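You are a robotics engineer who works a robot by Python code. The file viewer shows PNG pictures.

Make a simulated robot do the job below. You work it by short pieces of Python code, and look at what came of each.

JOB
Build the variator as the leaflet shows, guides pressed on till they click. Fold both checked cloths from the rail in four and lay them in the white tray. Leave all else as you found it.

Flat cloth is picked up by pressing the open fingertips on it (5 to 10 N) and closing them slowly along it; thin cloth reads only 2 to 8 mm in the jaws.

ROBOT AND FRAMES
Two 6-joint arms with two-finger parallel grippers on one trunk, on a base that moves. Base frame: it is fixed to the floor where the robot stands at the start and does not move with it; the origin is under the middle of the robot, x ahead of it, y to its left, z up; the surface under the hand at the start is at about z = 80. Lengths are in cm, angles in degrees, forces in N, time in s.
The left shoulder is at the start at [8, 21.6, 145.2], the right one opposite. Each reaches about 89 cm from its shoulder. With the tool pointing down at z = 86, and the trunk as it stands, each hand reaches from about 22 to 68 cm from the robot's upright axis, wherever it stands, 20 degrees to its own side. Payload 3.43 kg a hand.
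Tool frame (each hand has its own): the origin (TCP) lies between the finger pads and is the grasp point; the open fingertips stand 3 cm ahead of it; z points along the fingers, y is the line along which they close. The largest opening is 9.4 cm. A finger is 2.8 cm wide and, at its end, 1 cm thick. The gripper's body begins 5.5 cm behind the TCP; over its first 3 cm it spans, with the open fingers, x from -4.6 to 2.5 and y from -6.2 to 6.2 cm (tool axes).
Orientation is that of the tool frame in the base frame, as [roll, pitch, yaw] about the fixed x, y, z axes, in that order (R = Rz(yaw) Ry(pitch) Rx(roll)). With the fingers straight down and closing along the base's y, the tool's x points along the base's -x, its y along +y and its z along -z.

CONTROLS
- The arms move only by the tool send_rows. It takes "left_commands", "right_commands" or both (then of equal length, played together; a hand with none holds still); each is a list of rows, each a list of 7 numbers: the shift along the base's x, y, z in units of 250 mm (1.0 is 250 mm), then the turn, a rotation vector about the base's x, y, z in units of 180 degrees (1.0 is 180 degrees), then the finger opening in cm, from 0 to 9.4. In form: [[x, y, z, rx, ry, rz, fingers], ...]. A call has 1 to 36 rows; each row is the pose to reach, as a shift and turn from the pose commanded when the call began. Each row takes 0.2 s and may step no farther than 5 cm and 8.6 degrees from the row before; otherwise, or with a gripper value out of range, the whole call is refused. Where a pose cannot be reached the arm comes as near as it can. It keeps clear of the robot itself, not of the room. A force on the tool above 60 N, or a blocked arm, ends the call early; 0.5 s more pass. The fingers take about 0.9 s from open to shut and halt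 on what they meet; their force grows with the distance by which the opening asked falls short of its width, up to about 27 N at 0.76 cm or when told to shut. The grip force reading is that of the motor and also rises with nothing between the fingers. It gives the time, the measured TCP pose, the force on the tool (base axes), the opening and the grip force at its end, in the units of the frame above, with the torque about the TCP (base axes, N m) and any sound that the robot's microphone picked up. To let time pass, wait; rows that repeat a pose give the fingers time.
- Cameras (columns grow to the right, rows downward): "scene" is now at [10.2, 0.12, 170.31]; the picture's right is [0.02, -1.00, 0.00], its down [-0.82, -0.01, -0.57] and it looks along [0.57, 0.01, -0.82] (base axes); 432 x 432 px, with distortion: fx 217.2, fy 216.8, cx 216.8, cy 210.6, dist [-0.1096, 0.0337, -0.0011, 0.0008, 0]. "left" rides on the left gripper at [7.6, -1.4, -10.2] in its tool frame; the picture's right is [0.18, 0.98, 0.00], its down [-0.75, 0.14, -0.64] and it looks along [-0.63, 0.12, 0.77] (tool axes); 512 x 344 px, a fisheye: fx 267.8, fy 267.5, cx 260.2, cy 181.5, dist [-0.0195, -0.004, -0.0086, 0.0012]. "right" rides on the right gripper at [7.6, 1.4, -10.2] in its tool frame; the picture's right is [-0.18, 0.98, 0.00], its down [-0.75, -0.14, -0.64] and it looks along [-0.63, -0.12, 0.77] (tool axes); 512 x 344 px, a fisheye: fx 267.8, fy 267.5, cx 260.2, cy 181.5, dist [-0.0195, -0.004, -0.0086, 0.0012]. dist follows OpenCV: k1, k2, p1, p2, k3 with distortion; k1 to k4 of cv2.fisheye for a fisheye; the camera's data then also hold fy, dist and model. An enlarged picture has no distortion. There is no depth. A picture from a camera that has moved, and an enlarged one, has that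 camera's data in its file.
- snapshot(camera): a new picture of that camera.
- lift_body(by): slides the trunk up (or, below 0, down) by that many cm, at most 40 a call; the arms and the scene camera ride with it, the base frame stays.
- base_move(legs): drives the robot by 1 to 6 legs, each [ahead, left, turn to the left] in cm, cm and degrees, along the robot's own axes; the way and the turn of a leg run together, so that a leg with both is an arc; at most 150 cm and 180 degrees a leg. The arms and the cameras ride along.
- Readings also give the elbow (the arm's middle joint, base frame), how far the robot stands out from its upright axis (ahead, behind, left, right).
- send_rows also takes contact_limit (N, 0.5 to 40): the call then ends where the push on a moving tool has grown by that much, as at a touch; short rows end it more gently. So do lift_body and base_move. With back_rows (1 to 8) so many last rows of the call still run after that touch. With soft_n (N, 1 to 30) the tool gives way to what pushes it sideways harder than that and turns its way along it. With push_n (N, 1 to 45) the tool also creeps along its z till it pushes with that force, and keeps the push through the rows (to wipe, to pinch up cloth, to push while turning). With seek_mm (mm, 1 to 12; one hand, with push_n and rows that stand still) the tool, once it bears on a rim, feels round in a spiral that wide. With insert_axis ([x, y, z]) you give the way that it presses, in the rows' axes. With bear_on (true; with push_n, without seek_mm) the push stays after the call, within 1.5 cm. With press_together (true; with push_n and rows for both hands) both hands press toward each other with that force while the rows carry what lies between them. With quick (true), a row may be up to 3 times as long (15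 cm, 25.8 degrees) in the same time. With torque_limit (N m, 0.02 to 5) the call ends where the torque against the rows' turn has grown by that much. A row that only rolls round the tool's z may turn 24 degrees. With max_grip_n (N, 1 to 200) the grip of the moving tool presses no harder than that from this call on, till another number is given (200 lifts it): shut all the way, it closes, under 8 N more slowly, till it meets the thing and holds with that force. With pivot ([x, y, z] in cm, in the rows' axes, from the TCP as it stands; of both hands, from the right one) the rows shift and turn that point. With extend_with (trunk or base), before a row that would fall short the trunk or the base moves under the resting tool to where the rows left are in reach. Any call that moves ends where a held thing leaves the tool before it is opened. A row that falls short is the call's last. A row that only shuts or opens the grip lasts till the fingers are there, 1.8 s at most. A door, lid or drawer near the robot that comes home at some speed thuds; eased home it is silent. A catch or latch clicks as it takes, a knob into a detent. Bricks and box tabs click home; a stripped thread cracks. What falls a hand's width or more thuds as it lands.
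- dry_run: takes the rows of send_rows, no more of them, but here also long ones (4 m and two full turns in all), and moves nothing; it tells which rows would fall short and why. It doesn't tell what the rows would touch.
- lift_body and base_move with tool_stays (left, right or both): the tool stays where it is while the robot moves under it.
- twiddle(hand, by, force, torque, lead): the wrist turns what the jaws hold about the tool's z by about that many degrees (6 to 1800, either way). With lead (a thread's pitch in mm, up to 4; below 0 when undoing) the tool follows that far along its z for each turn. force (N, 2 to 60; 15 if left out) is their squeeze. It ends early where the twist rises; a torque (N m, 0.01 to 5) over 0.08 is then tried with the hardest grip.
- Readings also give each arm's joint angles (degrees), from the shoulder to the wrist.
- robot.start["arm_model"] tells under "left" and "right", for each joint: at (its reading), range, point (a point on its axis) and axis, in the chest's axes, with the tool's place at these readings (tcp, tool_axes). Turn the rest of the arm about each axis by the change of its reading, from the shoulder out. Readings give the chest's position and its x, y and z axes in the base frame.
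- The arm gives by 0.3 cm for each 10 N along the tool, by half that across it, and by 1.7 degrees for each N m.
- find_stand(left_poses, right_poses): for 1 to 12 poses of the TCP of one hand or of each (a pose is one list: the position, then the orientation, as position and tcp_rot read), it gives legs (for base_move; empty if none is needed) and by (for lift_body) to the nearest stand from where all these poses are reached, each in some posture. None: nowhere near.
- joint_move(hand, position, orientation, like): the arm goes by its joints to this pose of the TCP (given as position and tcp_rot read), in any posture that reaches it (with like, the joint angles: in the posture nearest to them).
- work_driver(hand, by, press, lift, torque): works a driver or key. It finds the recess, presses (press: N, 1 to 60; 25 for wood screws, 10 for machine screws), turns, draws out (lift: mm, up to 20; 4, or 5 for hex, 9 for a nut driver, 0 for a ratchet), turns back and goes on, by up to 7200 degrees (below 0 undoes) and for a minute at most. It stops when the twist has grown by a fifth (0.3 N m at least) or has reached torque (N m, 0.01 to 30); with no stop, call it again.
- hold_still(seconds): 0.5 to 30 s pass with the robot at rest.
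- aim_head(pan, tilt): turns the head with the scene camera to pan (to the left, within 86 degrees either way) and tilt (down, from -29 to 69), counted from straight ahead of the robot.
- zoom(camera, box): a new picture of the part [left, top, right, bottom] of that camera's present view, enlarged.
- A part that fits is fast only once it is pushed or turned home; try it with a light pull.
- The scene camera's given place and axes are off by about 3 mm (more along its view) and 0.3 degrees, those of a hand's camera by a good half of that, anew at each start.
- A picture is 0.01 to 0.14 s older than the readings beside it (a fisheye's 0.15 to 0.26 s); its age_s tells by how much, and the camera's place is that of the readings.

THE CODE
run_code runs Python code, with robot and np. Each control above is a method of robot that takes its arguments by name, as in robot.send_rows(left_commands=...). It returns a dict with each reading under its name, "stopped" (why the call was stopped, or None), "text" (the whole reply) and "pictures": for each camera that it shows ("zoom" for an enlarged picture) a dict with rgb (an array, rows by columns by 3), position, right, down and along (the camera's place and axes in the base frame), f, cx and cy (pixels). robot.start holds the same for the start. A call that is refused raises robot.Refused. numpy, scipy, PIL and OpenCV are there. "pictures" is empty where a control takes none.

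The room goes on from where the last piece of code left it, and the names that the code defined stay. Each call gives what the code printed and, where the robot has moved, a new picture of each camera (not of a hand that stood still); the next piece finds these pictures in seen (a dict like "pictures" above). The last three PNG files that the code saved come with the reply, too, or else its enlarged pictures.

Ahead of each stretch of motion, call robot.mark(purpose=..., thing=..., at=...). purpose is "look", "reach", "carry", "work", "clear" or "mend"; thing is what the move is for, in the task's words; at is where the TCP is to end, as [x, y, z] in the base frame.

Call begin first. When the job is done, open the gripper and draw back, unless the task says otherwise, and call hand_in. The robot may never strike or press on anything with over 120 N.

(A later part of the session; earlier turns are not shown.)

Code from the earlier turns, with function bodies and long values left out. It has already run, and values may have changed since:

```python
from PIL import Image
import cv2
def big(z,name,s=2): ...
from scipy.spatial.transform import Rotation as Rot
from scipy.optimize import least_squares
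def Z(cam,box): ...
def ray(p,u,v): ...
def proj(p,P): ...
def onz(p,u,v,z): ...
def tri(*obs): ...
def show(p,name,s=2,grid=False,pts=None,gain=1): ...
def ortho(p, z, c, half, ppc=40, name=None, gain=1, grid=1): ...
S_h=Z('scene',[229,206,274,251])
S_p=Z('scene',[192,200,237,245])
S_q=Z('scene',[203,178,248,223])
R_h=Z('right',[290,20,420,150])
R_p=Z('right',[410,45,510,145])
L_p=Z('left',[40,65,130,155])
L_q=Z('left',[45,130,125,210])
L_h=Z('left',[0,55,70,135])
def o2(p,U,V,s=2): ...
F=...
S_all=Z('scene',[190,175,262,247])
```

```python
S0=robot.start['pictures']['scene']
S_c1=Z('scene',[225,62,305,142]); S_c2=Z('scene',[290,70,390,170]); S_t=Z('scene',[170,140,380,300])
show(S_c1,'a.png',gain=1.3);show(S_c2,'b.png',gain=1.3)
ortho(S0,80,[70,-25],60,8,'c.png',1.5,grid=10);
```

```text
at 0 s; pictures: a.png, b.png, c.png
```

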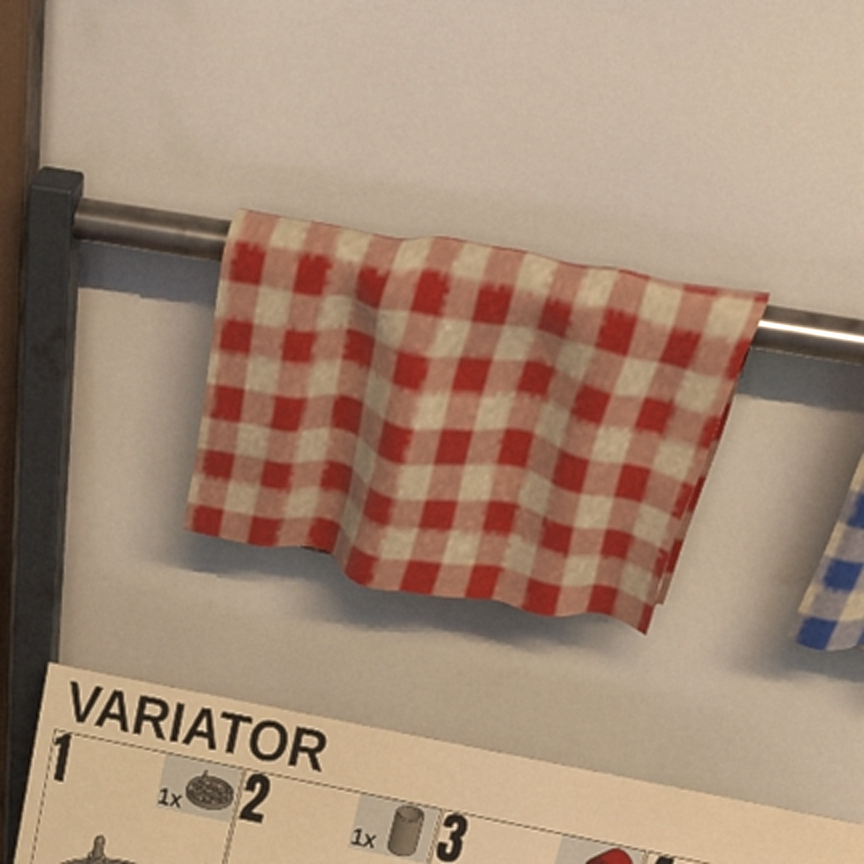

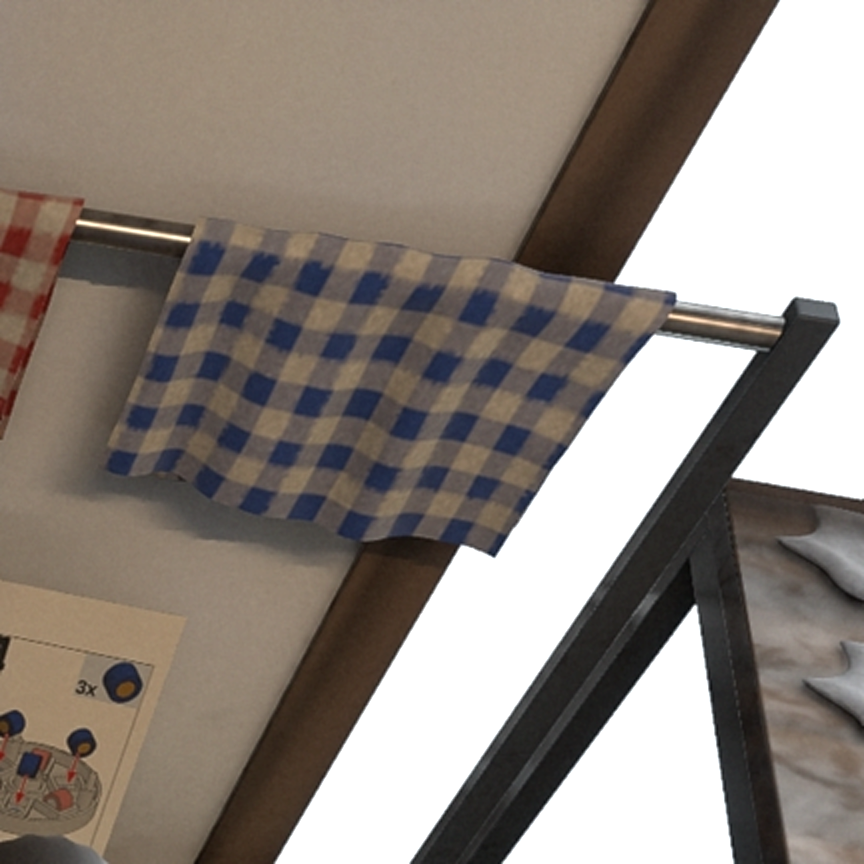

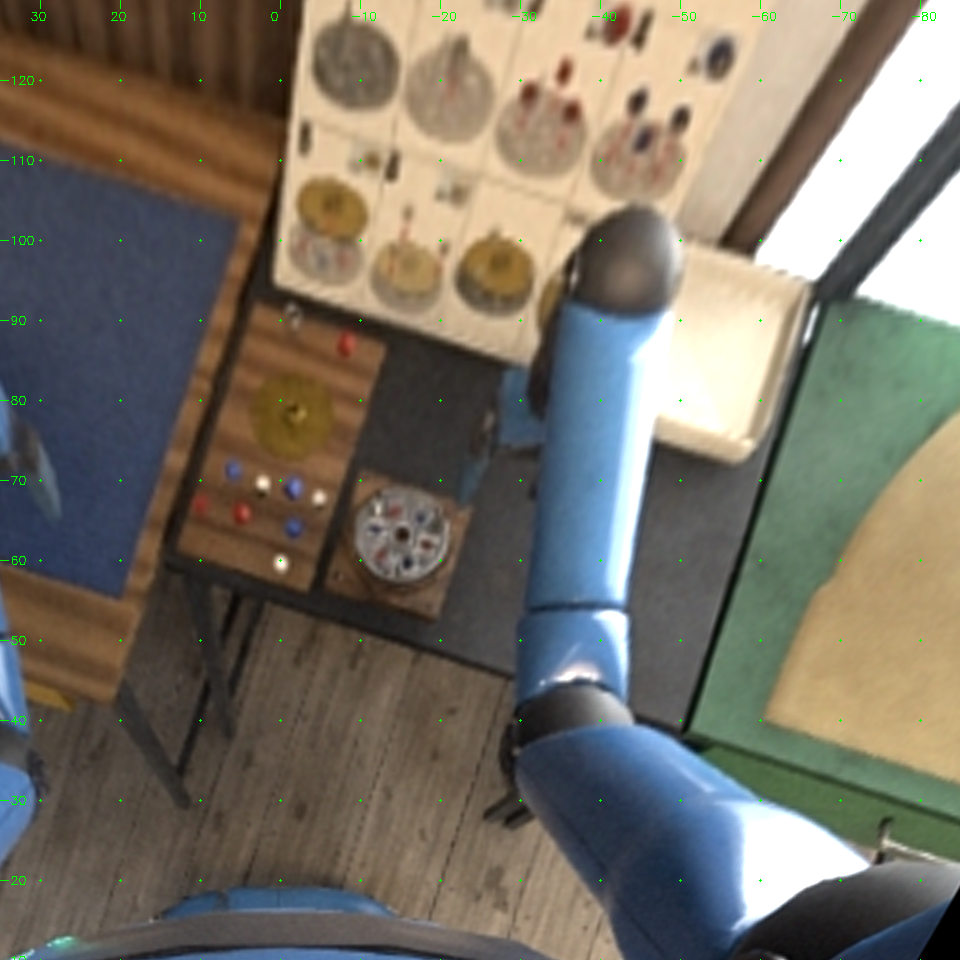

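```python
S_f=Z('scene',[262,182,296,216]); R_f1=Z('right',[90,115,210,235]); R_f2=Z('right',[330,90,450,210]); S_f2=Z('scene',[135,185,175,225])
show(S_f,'a.png',gain=1.8);show(R_f1,'b.png',gain=1.8);show(R_f2,'c.png',gain=1.8)
```

```text
at 0 s; pictures: a.png, b.png, c.png
```

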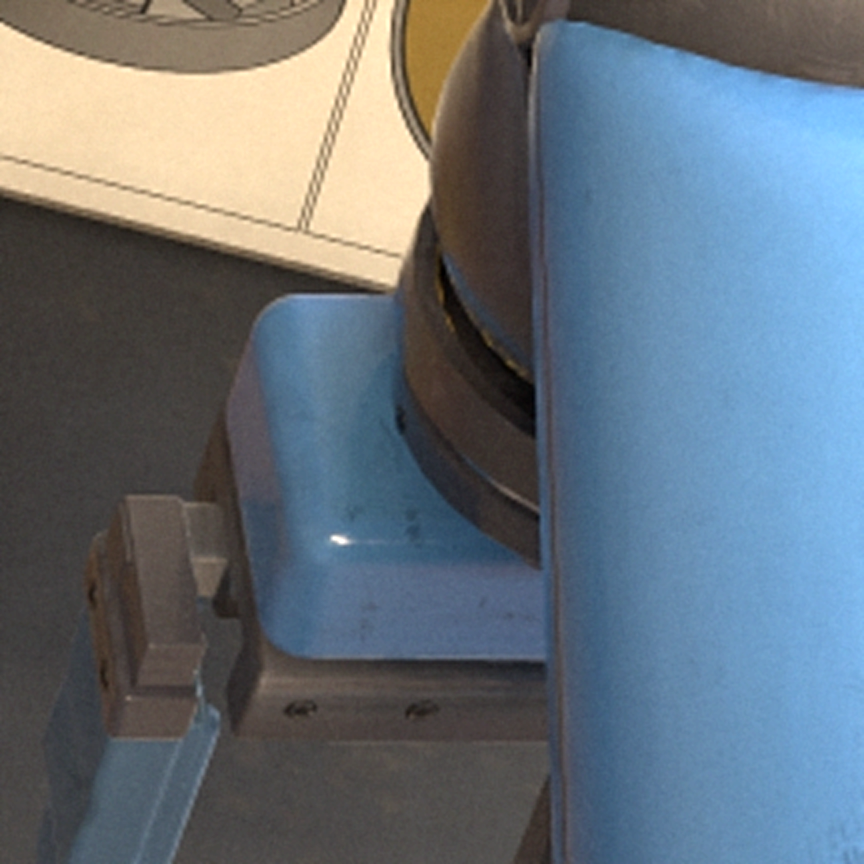

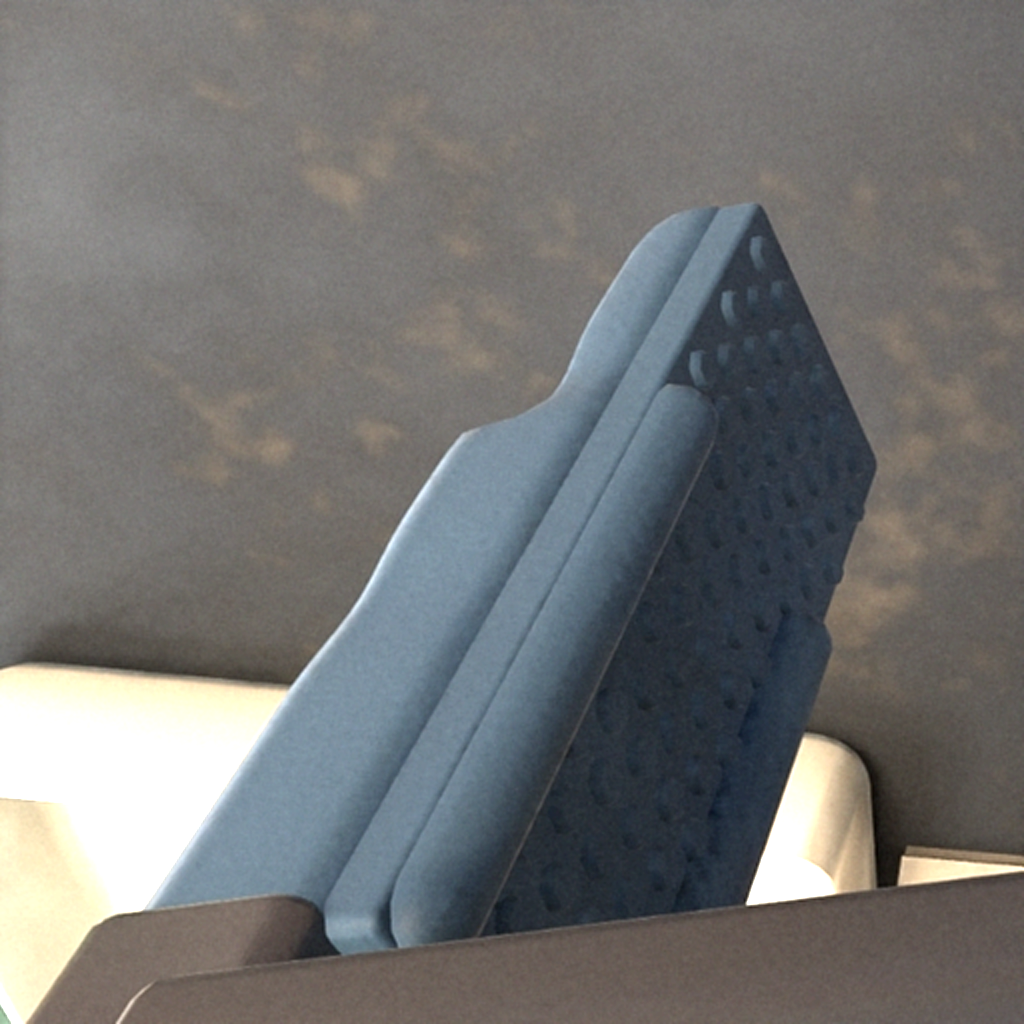

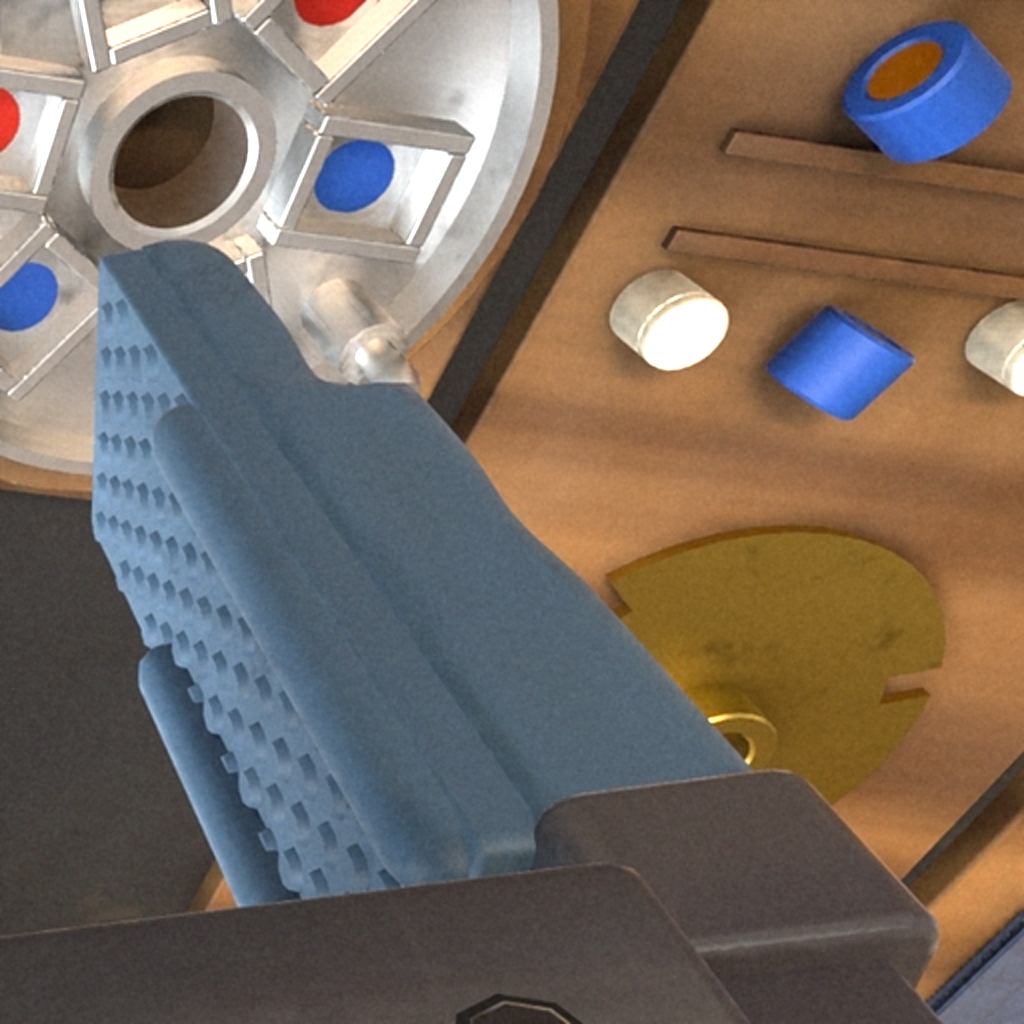

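```python
st=robot.start
def RM(rpy): return Rot.from_euler('xyz',rpy,degrees=True).as_matrix()
def toolray(p,u,v,pos,rpy):
    o,d=ray(p,u,v);R=RM(rpy);return R.T@(o-np.array(pos)),R.T@d
def ontool(p,u,v,pos,rpy,ax,val):
    o,d=toolray(p,u,v,pos,rpy);return o+d*(val-o[ax])/d[ax]
rp,rr=st['right_position'],st['right_tcp_rot']
for p,U,V,y in [(R_f1,762,205,-4.7),(R_f1,877,465,-4.7),(R_f2,98,260,4.7),(R_f2,92,525,4.7),(R_f1,690,390,-4.5),(R_f2,170,410,4.5)]:
    print(ontool(*o2(p,U,V),rp,rr,1,y))
for p,U,V in [(R_f1,762,205),(R_f1,670,215),(R_f1,555,395),(R_f1,465,432),(R_f2,98,260),(R_f2,215,250),(R_f2,315,378),(R_f2,408,385)]:
    print(ontool(*o2(p,U,V),rp,rr,0,1.3))

# silhouette fit of cylinders
def cylpts(c,ax,r,h,n=48):
    ax=np.array(ax,float);ax/=np.linalg.norm(ax)
    e1=np.cross(ax,[0,0,1.]) if abs(ax[2])<.9 else np.cross(ax,[1.,0,0]); e1/=np.linalg.norm(e1);e2=np.cross(ax,e1)
    t=np.linspace(0,2*np.pi,n,endpoint=False)[:,None]
    ring=r*(np.cos(t)*e1+np.sin(t)*e2)
    return np.vstack([c+ring+ax*h/2,c+ring-ax*h/2])
def cmask(p,col):
    im=cv2.resize(p['rgb'],None,fx=2,fy=2,interpolation=cv2.INTER_CUBIC).astype(float)+1
    r,g,b=im[...,0],im[...,1],im[...,2]
    if col=='r': m=(r>2.0*g)&(r>1.9*b)&(r>35)&(g<1.45*b)
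    elif col=='b': m=(b>1.35*r)&(b>1.15*g)&(b>25)
    elif col=='w': m=(b>0.66*r)&(r>75)&(r>b)
    return m.astype(np.uint8)
ANG=np.linspace(0,2*np.pi,36,endpoint=False);DIRS=np.stack([np.cos(ANG),np.sin(ANG)],1)
def support(p,col,c,rad=1.6):
    m=cmask(p,col); uv=(proj(p,c)+.5)*2-.5
    m=cv2.morphologyEx(m,cv2.MORPH_OPEN,np.ones((3,3),np.uint8))
    n,lab,stt,cen=cv2.connectedComponentsWithStats(m)
    best=min([i for i in range(1,n) if stt[i,4]>200],key=lambda i:np.linalg.norm(cen[i]-uv))
    yy,xx=np.nonzero(lab==best);pts=(np.stack([xx,yy],1)+.5)/2-.5
    return (pts@DIRS.T).max(0)+0.2
def fitroller(views,col,c,ang,r=None,h=None,zfix=None,off=None):
    sups=[support(p,col,np.array(c)) for p in views]
    def res(x):
        out=[]
        P=cylpts(np.array([x[0],x[1],zfix or x[2]]),[np.cos(x[3]),np.sin(x[3]),0],r or x[4],h or x[5])
        for i,(p,s) in enumerate(zip(views,sups)):
            sc=np.linalg.norm(P[0]-p['position'])/p['f']
            out.append(((proj(p,P+(off[i] if off else 0))@DIRS.T).max(0)-s)*sc)
        return np.concatenate(out)
    s=least_squares(res,[*c,np.radians(ang),1.0,1.5],loss='soft_l1',f_scale=0.05)
    return s.x[:3],np.degrees(s.x[3]),s.x[4],s.x[5],np.std(s.fun)
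rol={'r1':('r',[65.4,9.3,81.9],50),'r2':('r',[64.3,4.6,81.9],0),'b1':('b',[62.6,-1.9,81.9],55),'b2':('b',[67.5,-1.7,81.9],-30),'b3':('b',[69.7,5.6,81.9],-70)}
for k,(col,c,a) in rol.items():
    print(k,fitroller([S_p,L_p,R_p],col,c,a,off=[np.array([0,.3,0]),0,0]))
    print('   ',fitroller([L_p,R_p],col,c,a))
print(fitroller([S_q,L_q],'r',[85,-8.3,81.9],-20,off=[np.array([0,.3,0]),0]))
```

```text
[ 1.64 -4.7   2.74]
[-1.01 -4.7   2.7 ]
[1.72 4.7  2.52]
[-0.9   4.7   2.49]
[ 1.62 -4.5   0.05]
[ 1.81  4.5  -0.28]
[ 1.3  -5.05  3.48]
[ 1.3  -5.94  3.61]
[ 1.3  -5.98  0.85]
[ 1.3  -6.58  0.53]
[1.3  4.93 3.42]
[1.3  5.89 3.21]
[1.3  5.88 0.72]
[1.3  6.44 0.4 ]
r1 (array([65.54,  8.98, 81.89]), np.float64(41.292365121246206), np.float64(0.8950832227291308), np.float64(1.2238115111376275), np.float64(0.08923634353785792))
    (array([65.56,  8.97, 81.92]), np.float64(41.369052951315446), np.float64(0.8976947740055397), np.float64(1.213730392449854), np.float64(0.0746142136581697))
r2 (array([64.32,  4.22, 82.  ]), np.float64(-1.280277094310964), np.float64(0.8644550797982805), np.float64(1.177745700105556), np.float64(0.12750975904344317))
    (array([64.33,  4.2 , 82.04]), np.float64(-1.3158443986799033), np.float64(0.8442371808439545), np.float64(1.2223931094364837), np.float64(0.1436038804914331))
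b1 (array([62.48, -2.24, 81.94]), np.float64(46.16418371083135), np.float64(0.8830506948801744), np.float64(1.253912039478075), np.float64(0.06016660530333577))
    (array([62.49, -2.25, 81.95]), np.float64(46.60526423348162), np.float64(0.8910163354528329), np.float64(1.2261592271525894), np.float64(0.06783988729863408))
b2 (array([67.51, -2.04, 81.85]), np.float64(-35.47917170066502), np.float64(0.8623722812529809), np.float64(1.3119458958138894), np.float64(0.04605581684502222))
    (array([67.52, -2.05, 81.85]), np.float64(-35.55883502994726), np.float64(0.860454219956061), np.float64(1.3148548122263934), np.float64(0.04911174109885441))
b3 (array([69.76,  5.22, 81.84]), np.float64(-67.70950390827166), np.float64(0.8604862159811493), np.float64(1.3129479659487908), np.float64(0.04958293855895037))
    (array([69.78,  5.21, 81.85]), np.float64(-68.01950830335934), np.float64(0.8604307333399572), np.float64(1.3163892199267455), np.float64(0.043004091310563694))
(array([85.14, -8.88, 81.96]), np.float64(-2.795494996703335), np.float64(0.6800927825378553), np.float64(1.2652751543659801), np.float64(0.17033288125646126))
at 0 s; pictures: none, as the robot has not moved
```

```python
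AM=robot.start['arm_model']
def fk(hand,q):
    m=AM[hand];R=np.eye(3);t=np.zeros(3);pts=[]
    for i in range(7):
        p=np.array(m['point'][i]);a=np.array(m['axis'][i]);pts.append(R@p+t)
        if np.linalg.norm(a)<.5: continue
        Ri=Rot.from_rotvec(a/np.linalg.norm(a)*np.radians(q[i]-m['at'][i])).as_matrix()
        t=R@(p-Ri@p)+t;R=R@Ri
    return R@np.array(m['tcp'])+t,R@np.array(m['tool_axes']).T,pts
def ik(hand,P,Rt,base,q0=None):
    # base=(x,y,heading,chestz)
    Rb=Rot.from_euler('z',base[2],degrees=True).as_matrix()
    Pc=Rb.T@(np.array(P)-[base[0],base[1],base[3]]);Rc=Rb.T@Rt
    m=AM[hand];idx=[0,1,3,4,5,6];q0=np.array(q0 if q0 is not None else m['at'],float)
    lo=np.array([m['range'][i][0] for i in idx]);hi=np.array([m['range'][i][1] for i in idx])
    def full(x): q=np.zeros(7);q[idx]=x;return q
    def res(x):
        p,R,_=fk(hand,full(x));return np.r_[p-Pc,Rot.from_matrix(R@Rc.T).as_rotvec()*30]
    s=least_squares(res,np.clip(q0[idx],lo+.01,hi-.01),bounds=(lo,hi))
    return full(s.x),round(float(np.linalg.norm(s.fun)),2)
TH=-18.3
U=np.array([np.cos(np.radians(TH)),np.sin(np.radians(TH)),0]);W=np.array([-U[1],U[0],0]);ZZ=np.array([0,0,1.])
def T(u,w,z=0): return U*u+W*w+ZZ*z
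def Ti(P): P=np.asarray(P,float);return np.array([P@U,P@W,P[2]])
def down(a): return RM([180,0,180+a])   # a: turn of the hand from straight ahead (base x)
for bu,bw,cz in [(22,-2,145.2),(24,-2,145.2),(24,-2,140)]:
    b=(*T(bu,bw)[:2],TH,cz);print(b)
    for n,P,a in [('bush',[86.5,-1.7,85.5],-18),('r3',[85,-8.6,84.6],-20),('H',[60.7,-14.8,87],-18),('Hup',[57,-14.8,95],-18),('G1',[58.2,-.5,84.3],-18),('G1up',[58.2,-.5,95],-18)]:
        print('  ',n,*ik('left',P,down(a),b))
for z in (84,84.5,85): print(onz(*o2(S_q,381,105),z))
print(onz(*o2(S_q,381,172),81.0))
print(Ti(onz(*o2(S_q,300,2),80.2)),Ti(onz(*o2(S_q,863,148),80.2)))
```

```text
(np.float64(20.259375596187077), np.float64(-8.806684986566717), -18.3, 145.2)
   bush [  6.48  33.33   0.    43.21  -0.   -76.55  -6.18] 0.0
   r3 [ -1.11  35.77   0.    37.09  -0.   -72.87  -0.59] 0.0
   H [-24.26  -0.33   0.    94.35   0.01 -94.03  24.56] 0.0
   Hup [ -28.63   -3.42    0.    112.11    0.01 -108.7    28.93] 0.0
   G1 [ -3.96 -15.55   0.   104.07   0.   -88.53   4.26] 0.0
   G1up [  -3.96  -15.08    0.    122.96    0.   -107.9     4.26] 0.0
(np.float64(22.158226551470882), np.float64(-9.434669898501525), -18.3, 145.2)
   bush [  6.73  28.18   0.    52.05  -0.   -80.24  -6.44] 0.0
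   r3 [ -1.16  29.88   0.    47.49  -0.   -77.38  -0.55] 0.0
   H [-25.66  -3.2    0.    97.45   0.01 -94.26  25.96] 0.0
   Hup [ -30.4    -6.15    0.    114.9     0.01 -108.76   30.7 ] 0.0
   G1 [ -4.3  -18.66   0.   106.48   0.   -87.83   4.6 ] 0.0
   G1up [  -4.3   -18.4     0.    125.55    0.   -107.17    4.6 ] 0.0
(np.float64(22.158226551470882), np.float64(-9.434669898501525), -18.3, 140)
   bush [  6.73  26.01   0.    65.09  -0.   -91.12  -6.44] 0.0
   r3 [ -1.16  27.03   0.    61.82  -0.   -88.87  -0.55] 0.0
   H [ -25.66   -2.87    0.    106.44    0.01 -103.58   25.96] 0.0
   Hup [ -30.4    -5.17    0.    121.92    0.01 -115.     30.7 ] 1.29
   G1 [ -4.3  -19.27   0.   116.28   0.   -97.03   4.6 ] 0.0
   G1up [  -4.3   -17.14    0.    133.25    0.   -115.      4.6 ] 0.81
[86.85 -1.78 84.  ]
[86.4  -1.77 84.5 ]
[85.96 -1.76 85.  ]
[87.   -1.85 81.  ]
[89.27 30.07 80.2 ] [89.25 13.02 80.2 ]
at 0 s; pictures: none, as the robot has not moved
```

```python
robot.mark(purpose='reach',thing='bush',at=[81,0,102])
r=robot.base_move(legs=[[21,-7.5,-18.3]])
print(r['text']); last=r
```

```text
time_s: 2.8
left_position: [79.82, -2.41, 101.9]
left_tcp_rot: [-180.0, 0.0, 161.4]
left_ft_force: [-0.3, 0.0, 1.2]
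left_moment: [0.12, -0.09, -0.08]
left_grip_width: 9.4
left_gripper_force: 0.0
left_joint angles: [6.8, 21.3, 0.0, 92.8, 0.0, -114.1, -6.8]
left_elbow: [50.0, 3.8, 112.8]
right_position: [66.39, -52.0, 98.79]
right_tcp_rot: [179.9, 0.0, 161.2]
right_ft_force: [-1.4, -0.1, 0.0]
right_moment: [-0.02, -0.23, 0.05]
right_grip_width: 9.4
right_gripper_force: 0.0
right_joint angles: [3.0, 24.6, 0.0, 81.9, 0.1, -106.5, -2.7]
right_elbow: [37.1, -40.5, 113.8]
trunk travel left (down, up): [-78.4, 5.6]
robot x, y, heading: [19.4, -10.71, -18.5]
stands out: [62.0, 38.0, 35.0, 38.0]
chest position: [19.23, -10.64, 145.21]
chest axes: [[0.9477, -0.3191, 0.0006], [0.3191, 0.9477, -0.0006], [-0.0004, 0.0007, 1.0]]
head pan, tilt: [1.0, 55.5]
at 3 s; pictures: scene, right, left
```

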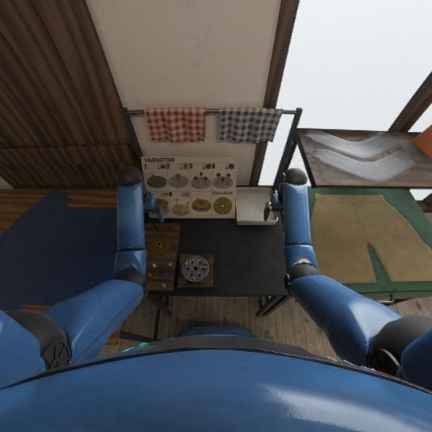

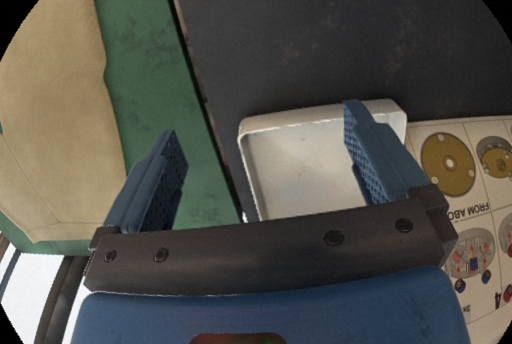

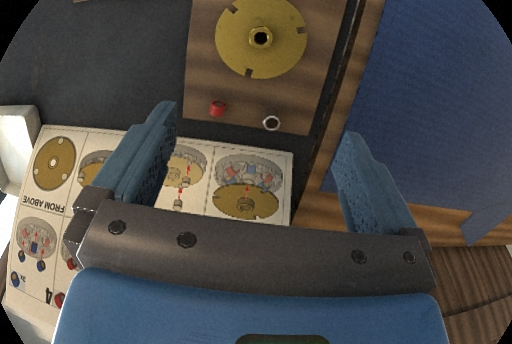

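```python
S1=seen['scene'];L1=seen['left'];R1=seen['right']
S1_l=Z('scene',[180,170,240,230]); L1_b=Z('left',[205,75,295,165]); L1_p=Z('left',[205,0,315,110]); S1_b=Z('scene',[140,215,190,265]);S1_h=Z('scene',[176,248,216,288]);S1_p=Z('scene',[138,250,180,292])
show(S1_l,'a.png',gain=1.3);show(L1_b,'b.png');show(S1_b,'c.png',gain=1.5)
```

```text
at 3 s; pictures: a.png, b.png, c.png
```

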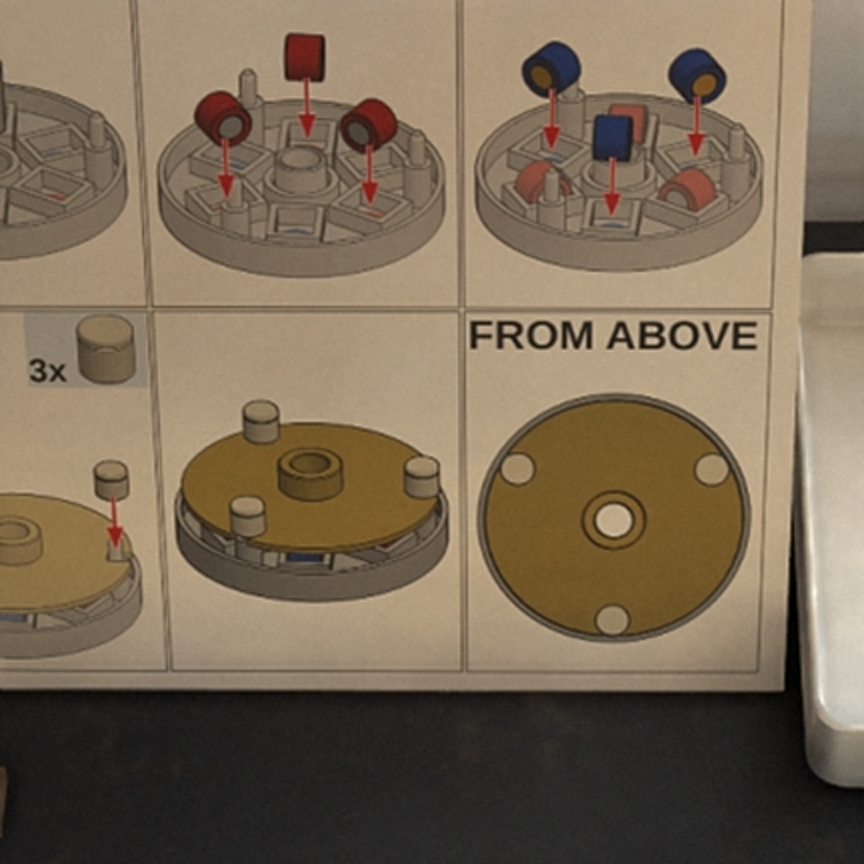

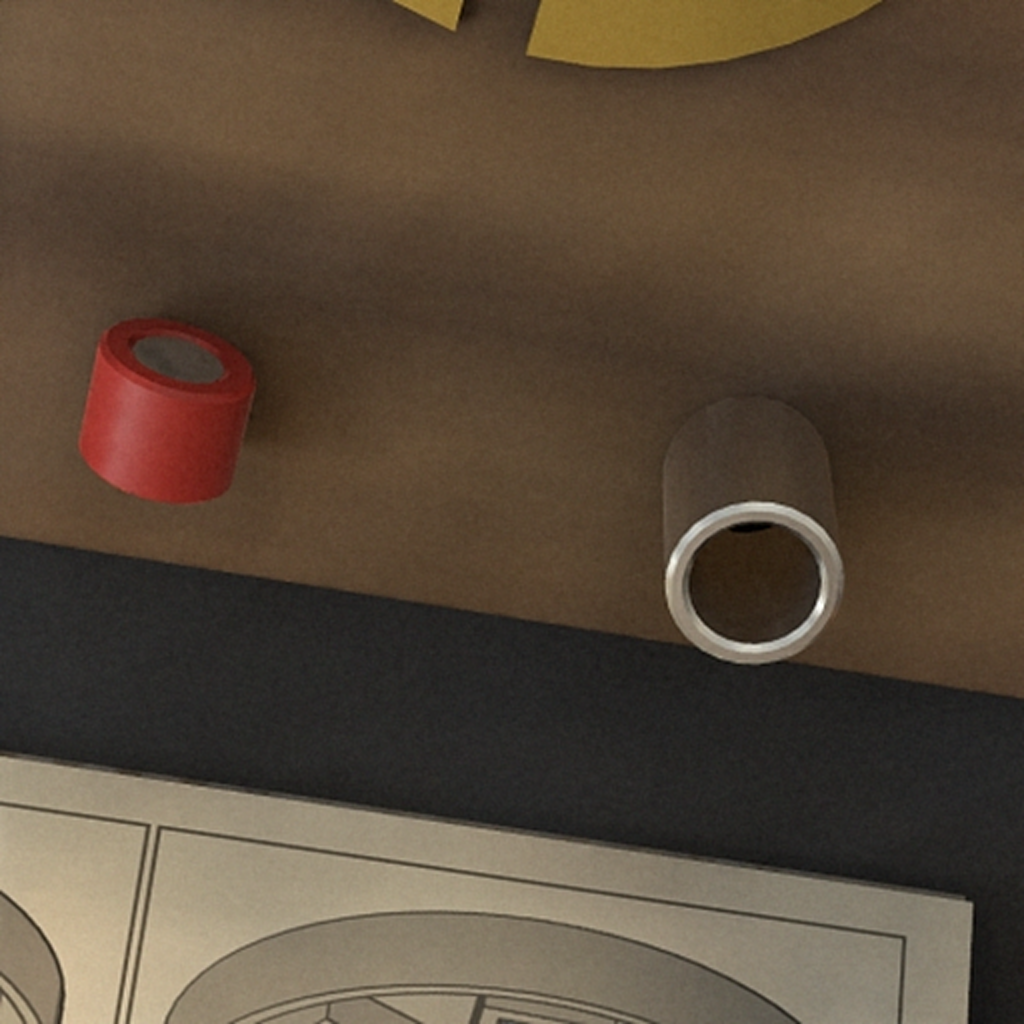

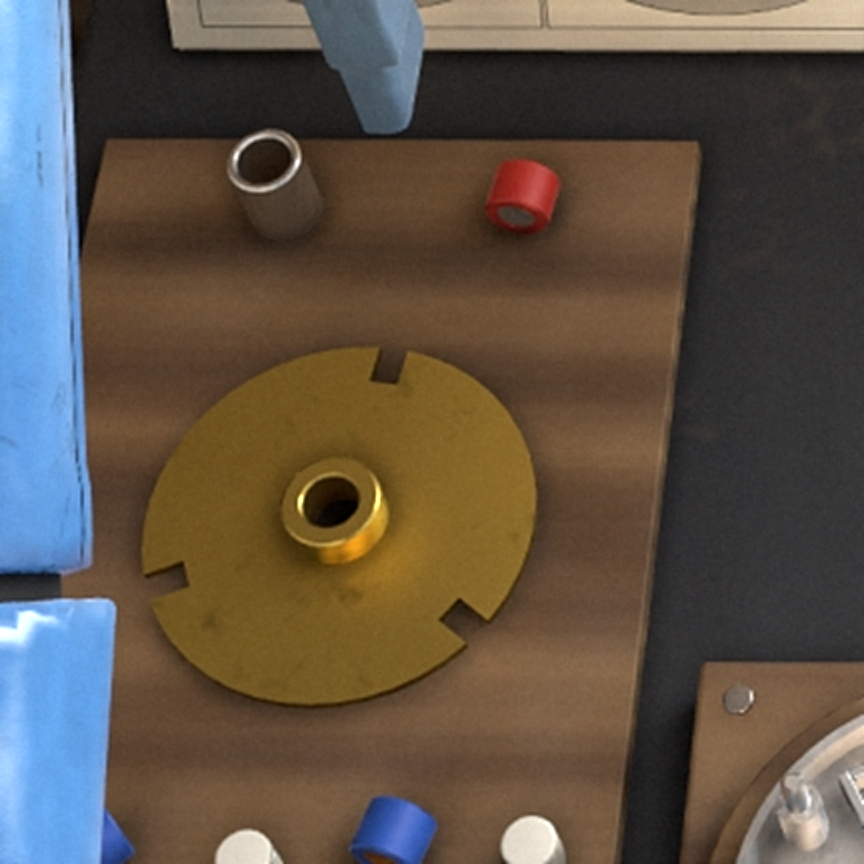

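```python
print(tri(o2(L1_b,754,583),o2(S1_b,265,160),o2(S_q,381,105)))
print(tri(o2(L1_b,754,583),o2(S1_b,265,160)))
print(tri(o2(L1_b,180,358),o2(S1_b,517,215),o2(L_q,274,797)))
print(tri(o2(L1_b,180,358),o2(L_q,274,797)))
print(tri(o2(S1_b,332,500),o2(L_q,447,597),o2(S_q,377,426)))
print(onz(*o2(L1_b,665,583),84.3)-onz(*o2(L1_b,843,583),84.3), onz(*o2(L1_b,747,470),81))
from scipy.ndimage import map_coordinates, gaussian_filter
from scipy.spatial.transform import Slerp
cmd={}   # commanded pose per hand
def sync(r):
    for h in ('left','right'):
        cmd[h]=dict(p=np.array(r[h+'_position'],float),R=RM(r[h+'_tcp_rot']),g=cmd.get(h,{}).get('g',9.4))
sync(last)
def rep(r,hands=('left',)):
    s='t %.1f stopped: %s'%(r['time_s'],r['stopped'])
    for h in hands:
        s+='\n %s pos %s rot %s F %s M %s w %s gf %s q %s'%(h,r[h+'_position'],r[h+'_tcp_rot'],r[h+'_ft_force'],r[h+'_moment'],r[h+'_grip_width'],r[h+'_gripper_force'],r[h+'_joint angles'])
    known=('time_s','left_','right_','trunk travel','robot x','stands out','chest ','head pan')
    ex=[l for l in r['text'].split('\n') if l.strip() and not l.startswith(known)]
    print(s+('\n '+'\n '.join(ex) if ex else ''))
def path(h,wps,v=4.0,w=8.0,blend=3.0,n=None,ease=True):
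    # wps: (pos,R,grip), None keeps; corners rounded; gives absolute poses, one a row
    P=[cmd[h]['p']];Rs=[cmd[h]['R']];G=[cmd[h]['g']]
    for p,R,g in wps:
        P.append(np.array(p,float) if p is not None else P[-1]);Rs.append(R if R is not None else Rs[-1]);G.append(g if g is not None else G[-1])
    P=np.array(P);ro=Rot.from_matrix(Rs)
    seg=np.array([max(np.linalg.norm(P[i+1]-P[i])/v,np.degrees((ro[i+1]*ro[i].inv()).magnitude())/w,1e-3) for i in range(len(P)-1)])
    s=np.r_[0,np.cumsum(seg)];S=np.linspace(0,s[-1],600)
    PP=np.stack([np.interp(S,s,P[:,k]) for k in range(3)],1)
    if blend and len(P)>2:
        for i in range(1,len(P)-1):
            l0=np.linalg.norm(P[i]-P[i-1]);l1=np.linalg.norm(P[i+1]-P[i])
            if min(l0,l1)<1e-3: continue
            b=min(blend,l0*.5,l1*.5);a0=s[i]-seg[i-1]*b/l0;a1=s[i]+seg[i]*b/l1
            A=P[i]+(P[i-1]-P[i])*b/l0;B=P[i]+(P[i+1]-P[i])*b/l1
            m=(S>=a0)&(S<=a1);t=np.interp(S[m],[a0,s[i],a1],[0,.5,1])[:,None]
            PP[m]=(1-t)**2*A+2*t*(1-t)*P[i]+t*t*B
    if n is None: n=int(np.ceil(s[-1]+(1.0 if ease else 0)))
    n=max(n,1)
    wt=np.ones(n)
    if ease and n>=3: wt[0]=.55;wt[-1]=.45
    tt=np.cumsum(wt)/wt.sum()*s[-1];tt=np.clip(tt,0,s[-1])
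    sl=Slerp(s,ro)
    return [(np.array([np.interp(t,S,PP[:,k]) for k in range(3)]),sl(t).as_matrix(),float(np.interp(t,s,G))) for t in tt]
def torows(h,poses):
    return [[*((p-cmd[h]['p'])/25),*(Rot.from_matrix(R@cmd[h]['R'].T).as_rotvec()/np.pi),min(9.4,max(0,g))] for p,R,g in poses]
def send(left=None,right=None,quiet=False,**kw):
    global last
    a={};pl={'left':left,'right':right};hs=[h for h in pl if pl[h]]
    n=max(len(pl[h]) for h in hs)
    for h in hs:
        pl[h]=pl[h]+[pl[h][-1]]*(n-len(pl[h]));a[h+'_commands']=[[float(x) for x in row] for row in torows(h,pl[h])]
    r=robot.send_rows(**a,**kw);last=r
    for h in hs:
        p,R,g=pl[h][-1];pm=np.array(r[h+'_position'])
        if r['stopped'] or 'push_n' in kw or 'soft_n' in kw: cmd[h]=dict(p=pm,R=RM(r[h+'_tcp_rot']),g=g)
        else: cmd[h]=dict(p=p.copy(),R=R,g=g)
    if not quiet: rep(r,hs)
    return r
def go(h,wps,v=4.0,w=8.0,blend=3.0,n=None,ease=True,**kw):
    return send(**{h:path(h,wps,v,w,blend,n,ease)},**kw)
def grip(h,g,**kw):
    return send(**{h:[(cmd[h]['p'],cmd[h]['R'],g)]},**kw)
def zat(cam,P,rad,ref=None):
    # enlarged picture round the point P
    ref=ref or robot.snapshot(camera=cam)['pictures'][cam]
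    uv=proj(ref,P);hw=max(rad/np.linalg.norm(np.array(P)-ref['position'])*ref['f'],12)
    H,Wd=ref['rgb'].shape[:2]
    hw=min(hw,H/2);u=np.clip(uv[0],hw,Wd-hw);v=np.clip(uv[1],hw,H-hw)
    return Z(cam,[u-hw,v-hw,u+hw,v+hw])
print(fitroller([L1_b,L_q],'r',[85,-8.6,81.9],-20))
```

```text
(array([86.69, -1.87, 84.18]), [0.129, 0.051, 0.094])
(array([86.49, -1.94, 84.51]), [0.08, 0.08])
(array([84.05, -8.07, 82.18]), [0.072, 0.068, 0.08])
(array([84.13, -8.17, 82.07]), [0.047, 0.047])
(array([76.6 , -1.77, 82.77]), [0.033, 0.058, 0.072])
[-0.27 -1.94  0.  ] [86.9  -1.99 81.  ]
(array([84.62, -8.4 , 82.34]), np.float64(-16.462320629533824), np.float64(0.7322928296421776), np.float64(1.4766397980978483), np.float64(0.19879951230786846))
at 3 s; pictures: none, as the robot has not moved
```

```python
robot.mark(purpose='reach',thing='bush',at=[86.7,-1.95,86.3])
go('left',[([86.7,-1.95,89.0],down(-18.5),3.6)],v=3.0)
L2=zat('left',[86.7,-1.95,84],4.5); show(L2,'a.png')
```

```text
t 4.5 stopped: None
 left pos [86.79, -2.03, 89.0] rot [-179.8, -0.3, 161.4] F [-1.0, 0.1, 1.8] M [0.06, -0.2, -0.06] w 3.58 gf 0.0 q [8.8, 32.9, 0.0, 50.6, 0.1, -83.8, -8.8]
 left joints allow a turn about the tool's z of: [160.0, -180.0]
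at 5 s; pictures: scene, left, a.png
```

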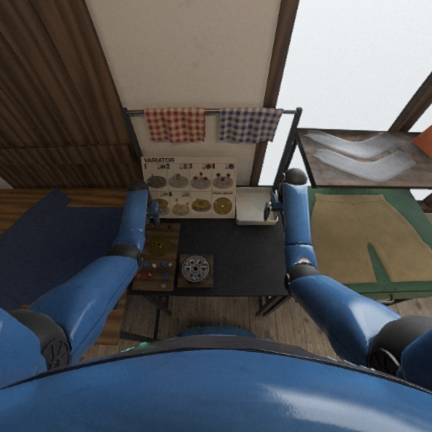

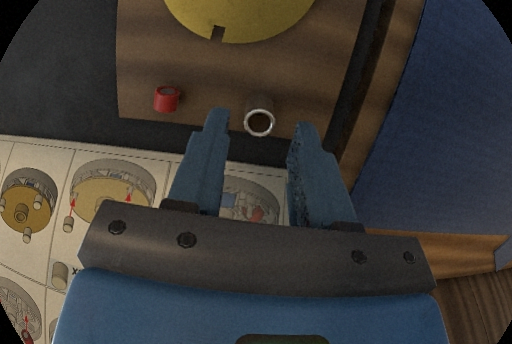

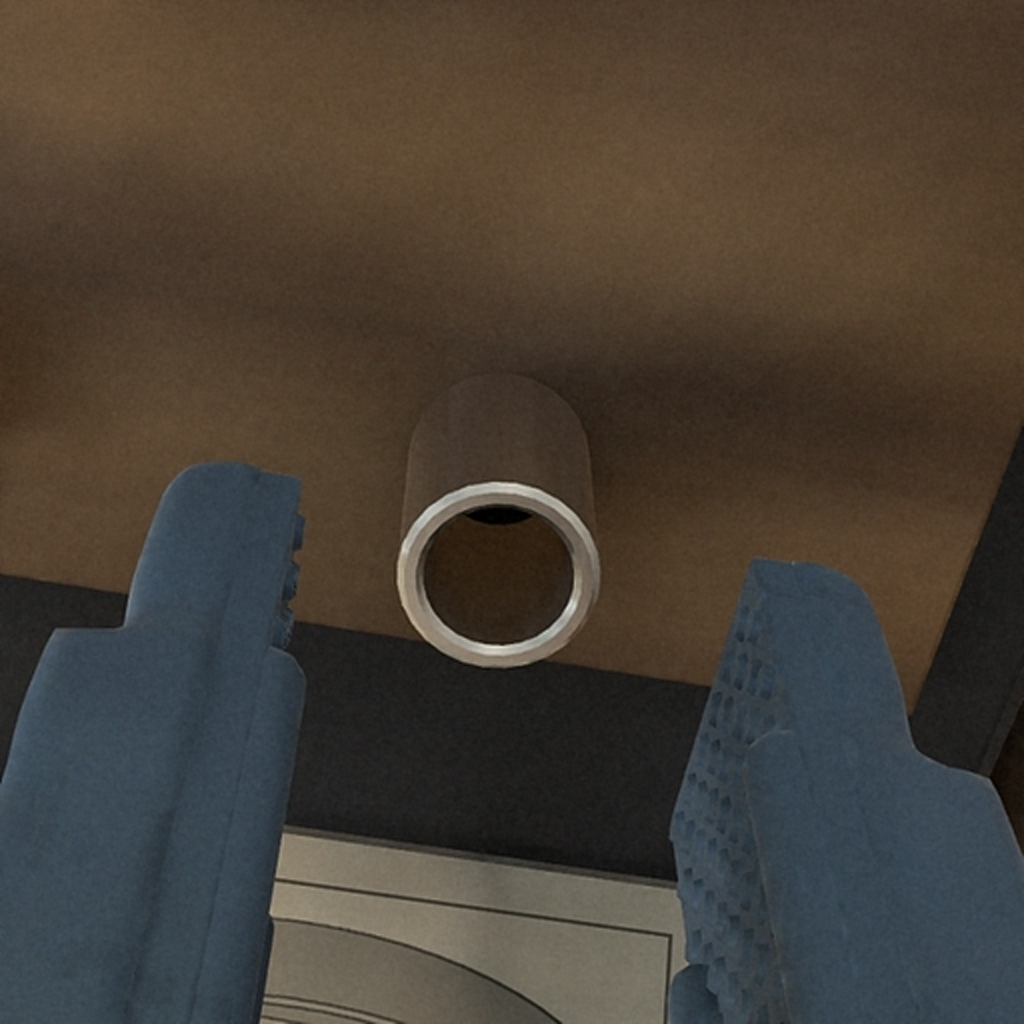

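```python
print(tri(o2(L1_b,754,583),o2(L2,498,575)))
print(tri(o2(L1_b,754,583),o2(L2,498,575),o2(S1_b,265,160),o2(S_q,381,105)))
for z in (84,84.3,84.6): print(onz(*o2(L2,498,575),z),np.linalg.norm(onz(*o2(L2,397,570),z)-onz(*o2(L2,600,580),z)),onz(*o2(L1_b,754,583),z),np.linalg.norm(onz(*o2(L1_b,665,580),z)-onz(*o2(L1_b,843,586),z)))
for z in (80.8,81,81.2):print(onz(*o2(L2,498,373),z),onz(*o2(L1_b,748,396),z))
lp,lr=last['left_position'],last['left_tcp_rot']
for U_,V_ in [(301,477),(752,559),(670,838)]:
    print(ontool(*o2(L2,U_,V_),lp,lr,2,3.05))
```

```text
(array([86.  , -1.97, 85.63]), [0.023, 0.023])
(array([86.63, -1.92, 84.31]), [0.076, 0.159, 0.09, 0.153])
[86.85 -2.1  84.  ] 1.9749856102224745 [86.83 -2.   84.  ] 1.9863916644379949
[86.7  -2.08 84.3 ] 1.9362097147338118 [86.67 -1.99 84.3 ] 1.9652298214219646
[86.54 -2.05 84.6 ] 1.8974338192451512 [86.51 -1.98 84.6 ] 1.9440679784059327
[86.08 -2.   80.8 ] [86.07 -1.88 80.8 ]
[86.01 -1.99 81.  ] [85.98 -1.87 81.  ]
[85.93 -1.98 81.2 ] [85.89 -1.87 81.2 ]
[ 1.46 -1.95  3.05]
[1.43 1.87 3.05]
[-1.51  1.9   3.05]
at 5 s; pictures: none, as the robot has not moved
```

```python
go('left',[([86.72,-1.98,86.15],None,2.7)],v=1.5,quiet=True)
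grip('left',1.1)
L3=zat('left',[86.8,-2.05,83],4.0); pose3=(last['left_position'],last['left_tcp_rot']); show(L3,'a.png')
```

```text
t 6.4 stopped: None
 left pos [86.76, -2.04, 86.14] rot [-179.8, 0.1, 161.4] F [-1.3, 0.8, 2.2] M [0.09, -0.24, -0.09] w 1.86 gf 21.0 q [8.8, 34.7, 0.0, 42.1, 0.2, -76.7, -8.9]
 left joints allow a turn about the tool's z of: [160.0, -180.0]
at 6 s; pictures: scene, left, a.png
```

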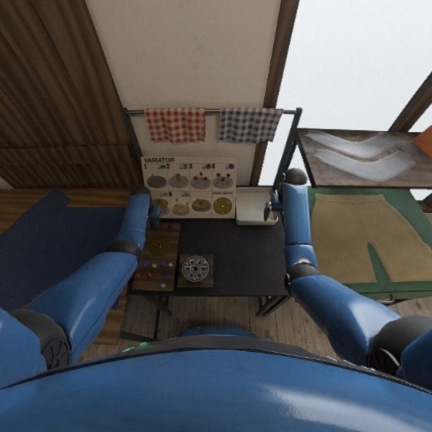

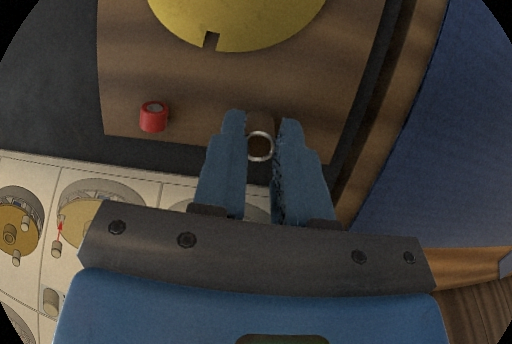

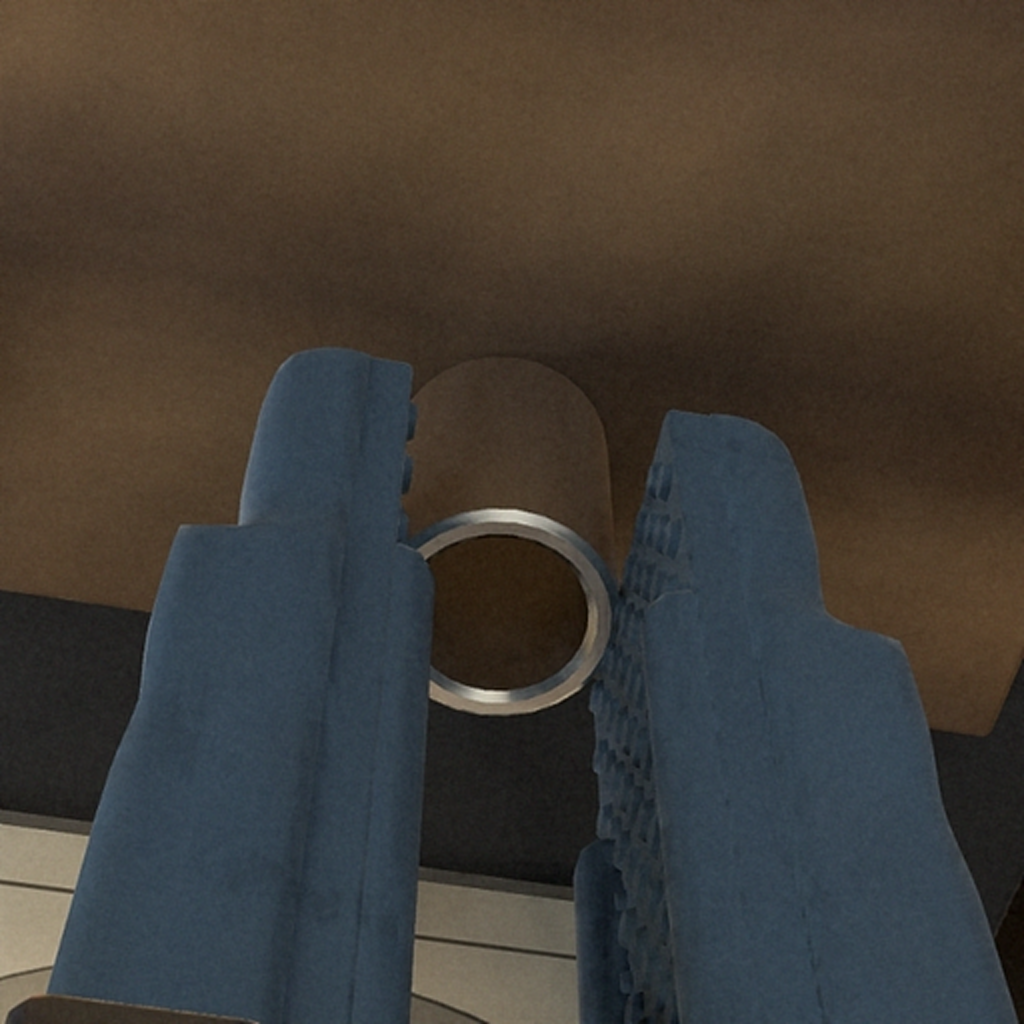

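```python
robot.mark(purpose='carry',thing='bush',at=[60.72,-14.85,87])
go('left',[([86.2,-2.2,93.5],None,None),([61.2,-14.6,93.5],None,None),([60.72,-14.85,91.0],None,None)],v=3.5,blend=4)
Lw=robot.snapshot(camera='left')['pictures']['left']
L4=zat('left',[60.72,-14.85,84],6.5,Lw); L4b=zat('left',[60.72,-14.85,85],3.2,Lw);pose4=(last['left_position'],last['left_tcp_rot']); show(L4,'a.png');show(L4b,'b.png')
```

```text
t 9.2 stopped: None
 left pos [60.75, -14.91, 90.93] rot [180.0, -0.2, 161.4] F [-0.6, 0.3, -0.1] M [0.05, -0.22, -0.09] w 1.84 gf 20.9 q [-20.7, -1.1, 0.0, 102.3, 0.0, -101.4, 20.7]
 left joints allow a turn about the tool's z of: [190.0, -150.0]
at 9 s; pictures: scene, left, a.png, b.png
```

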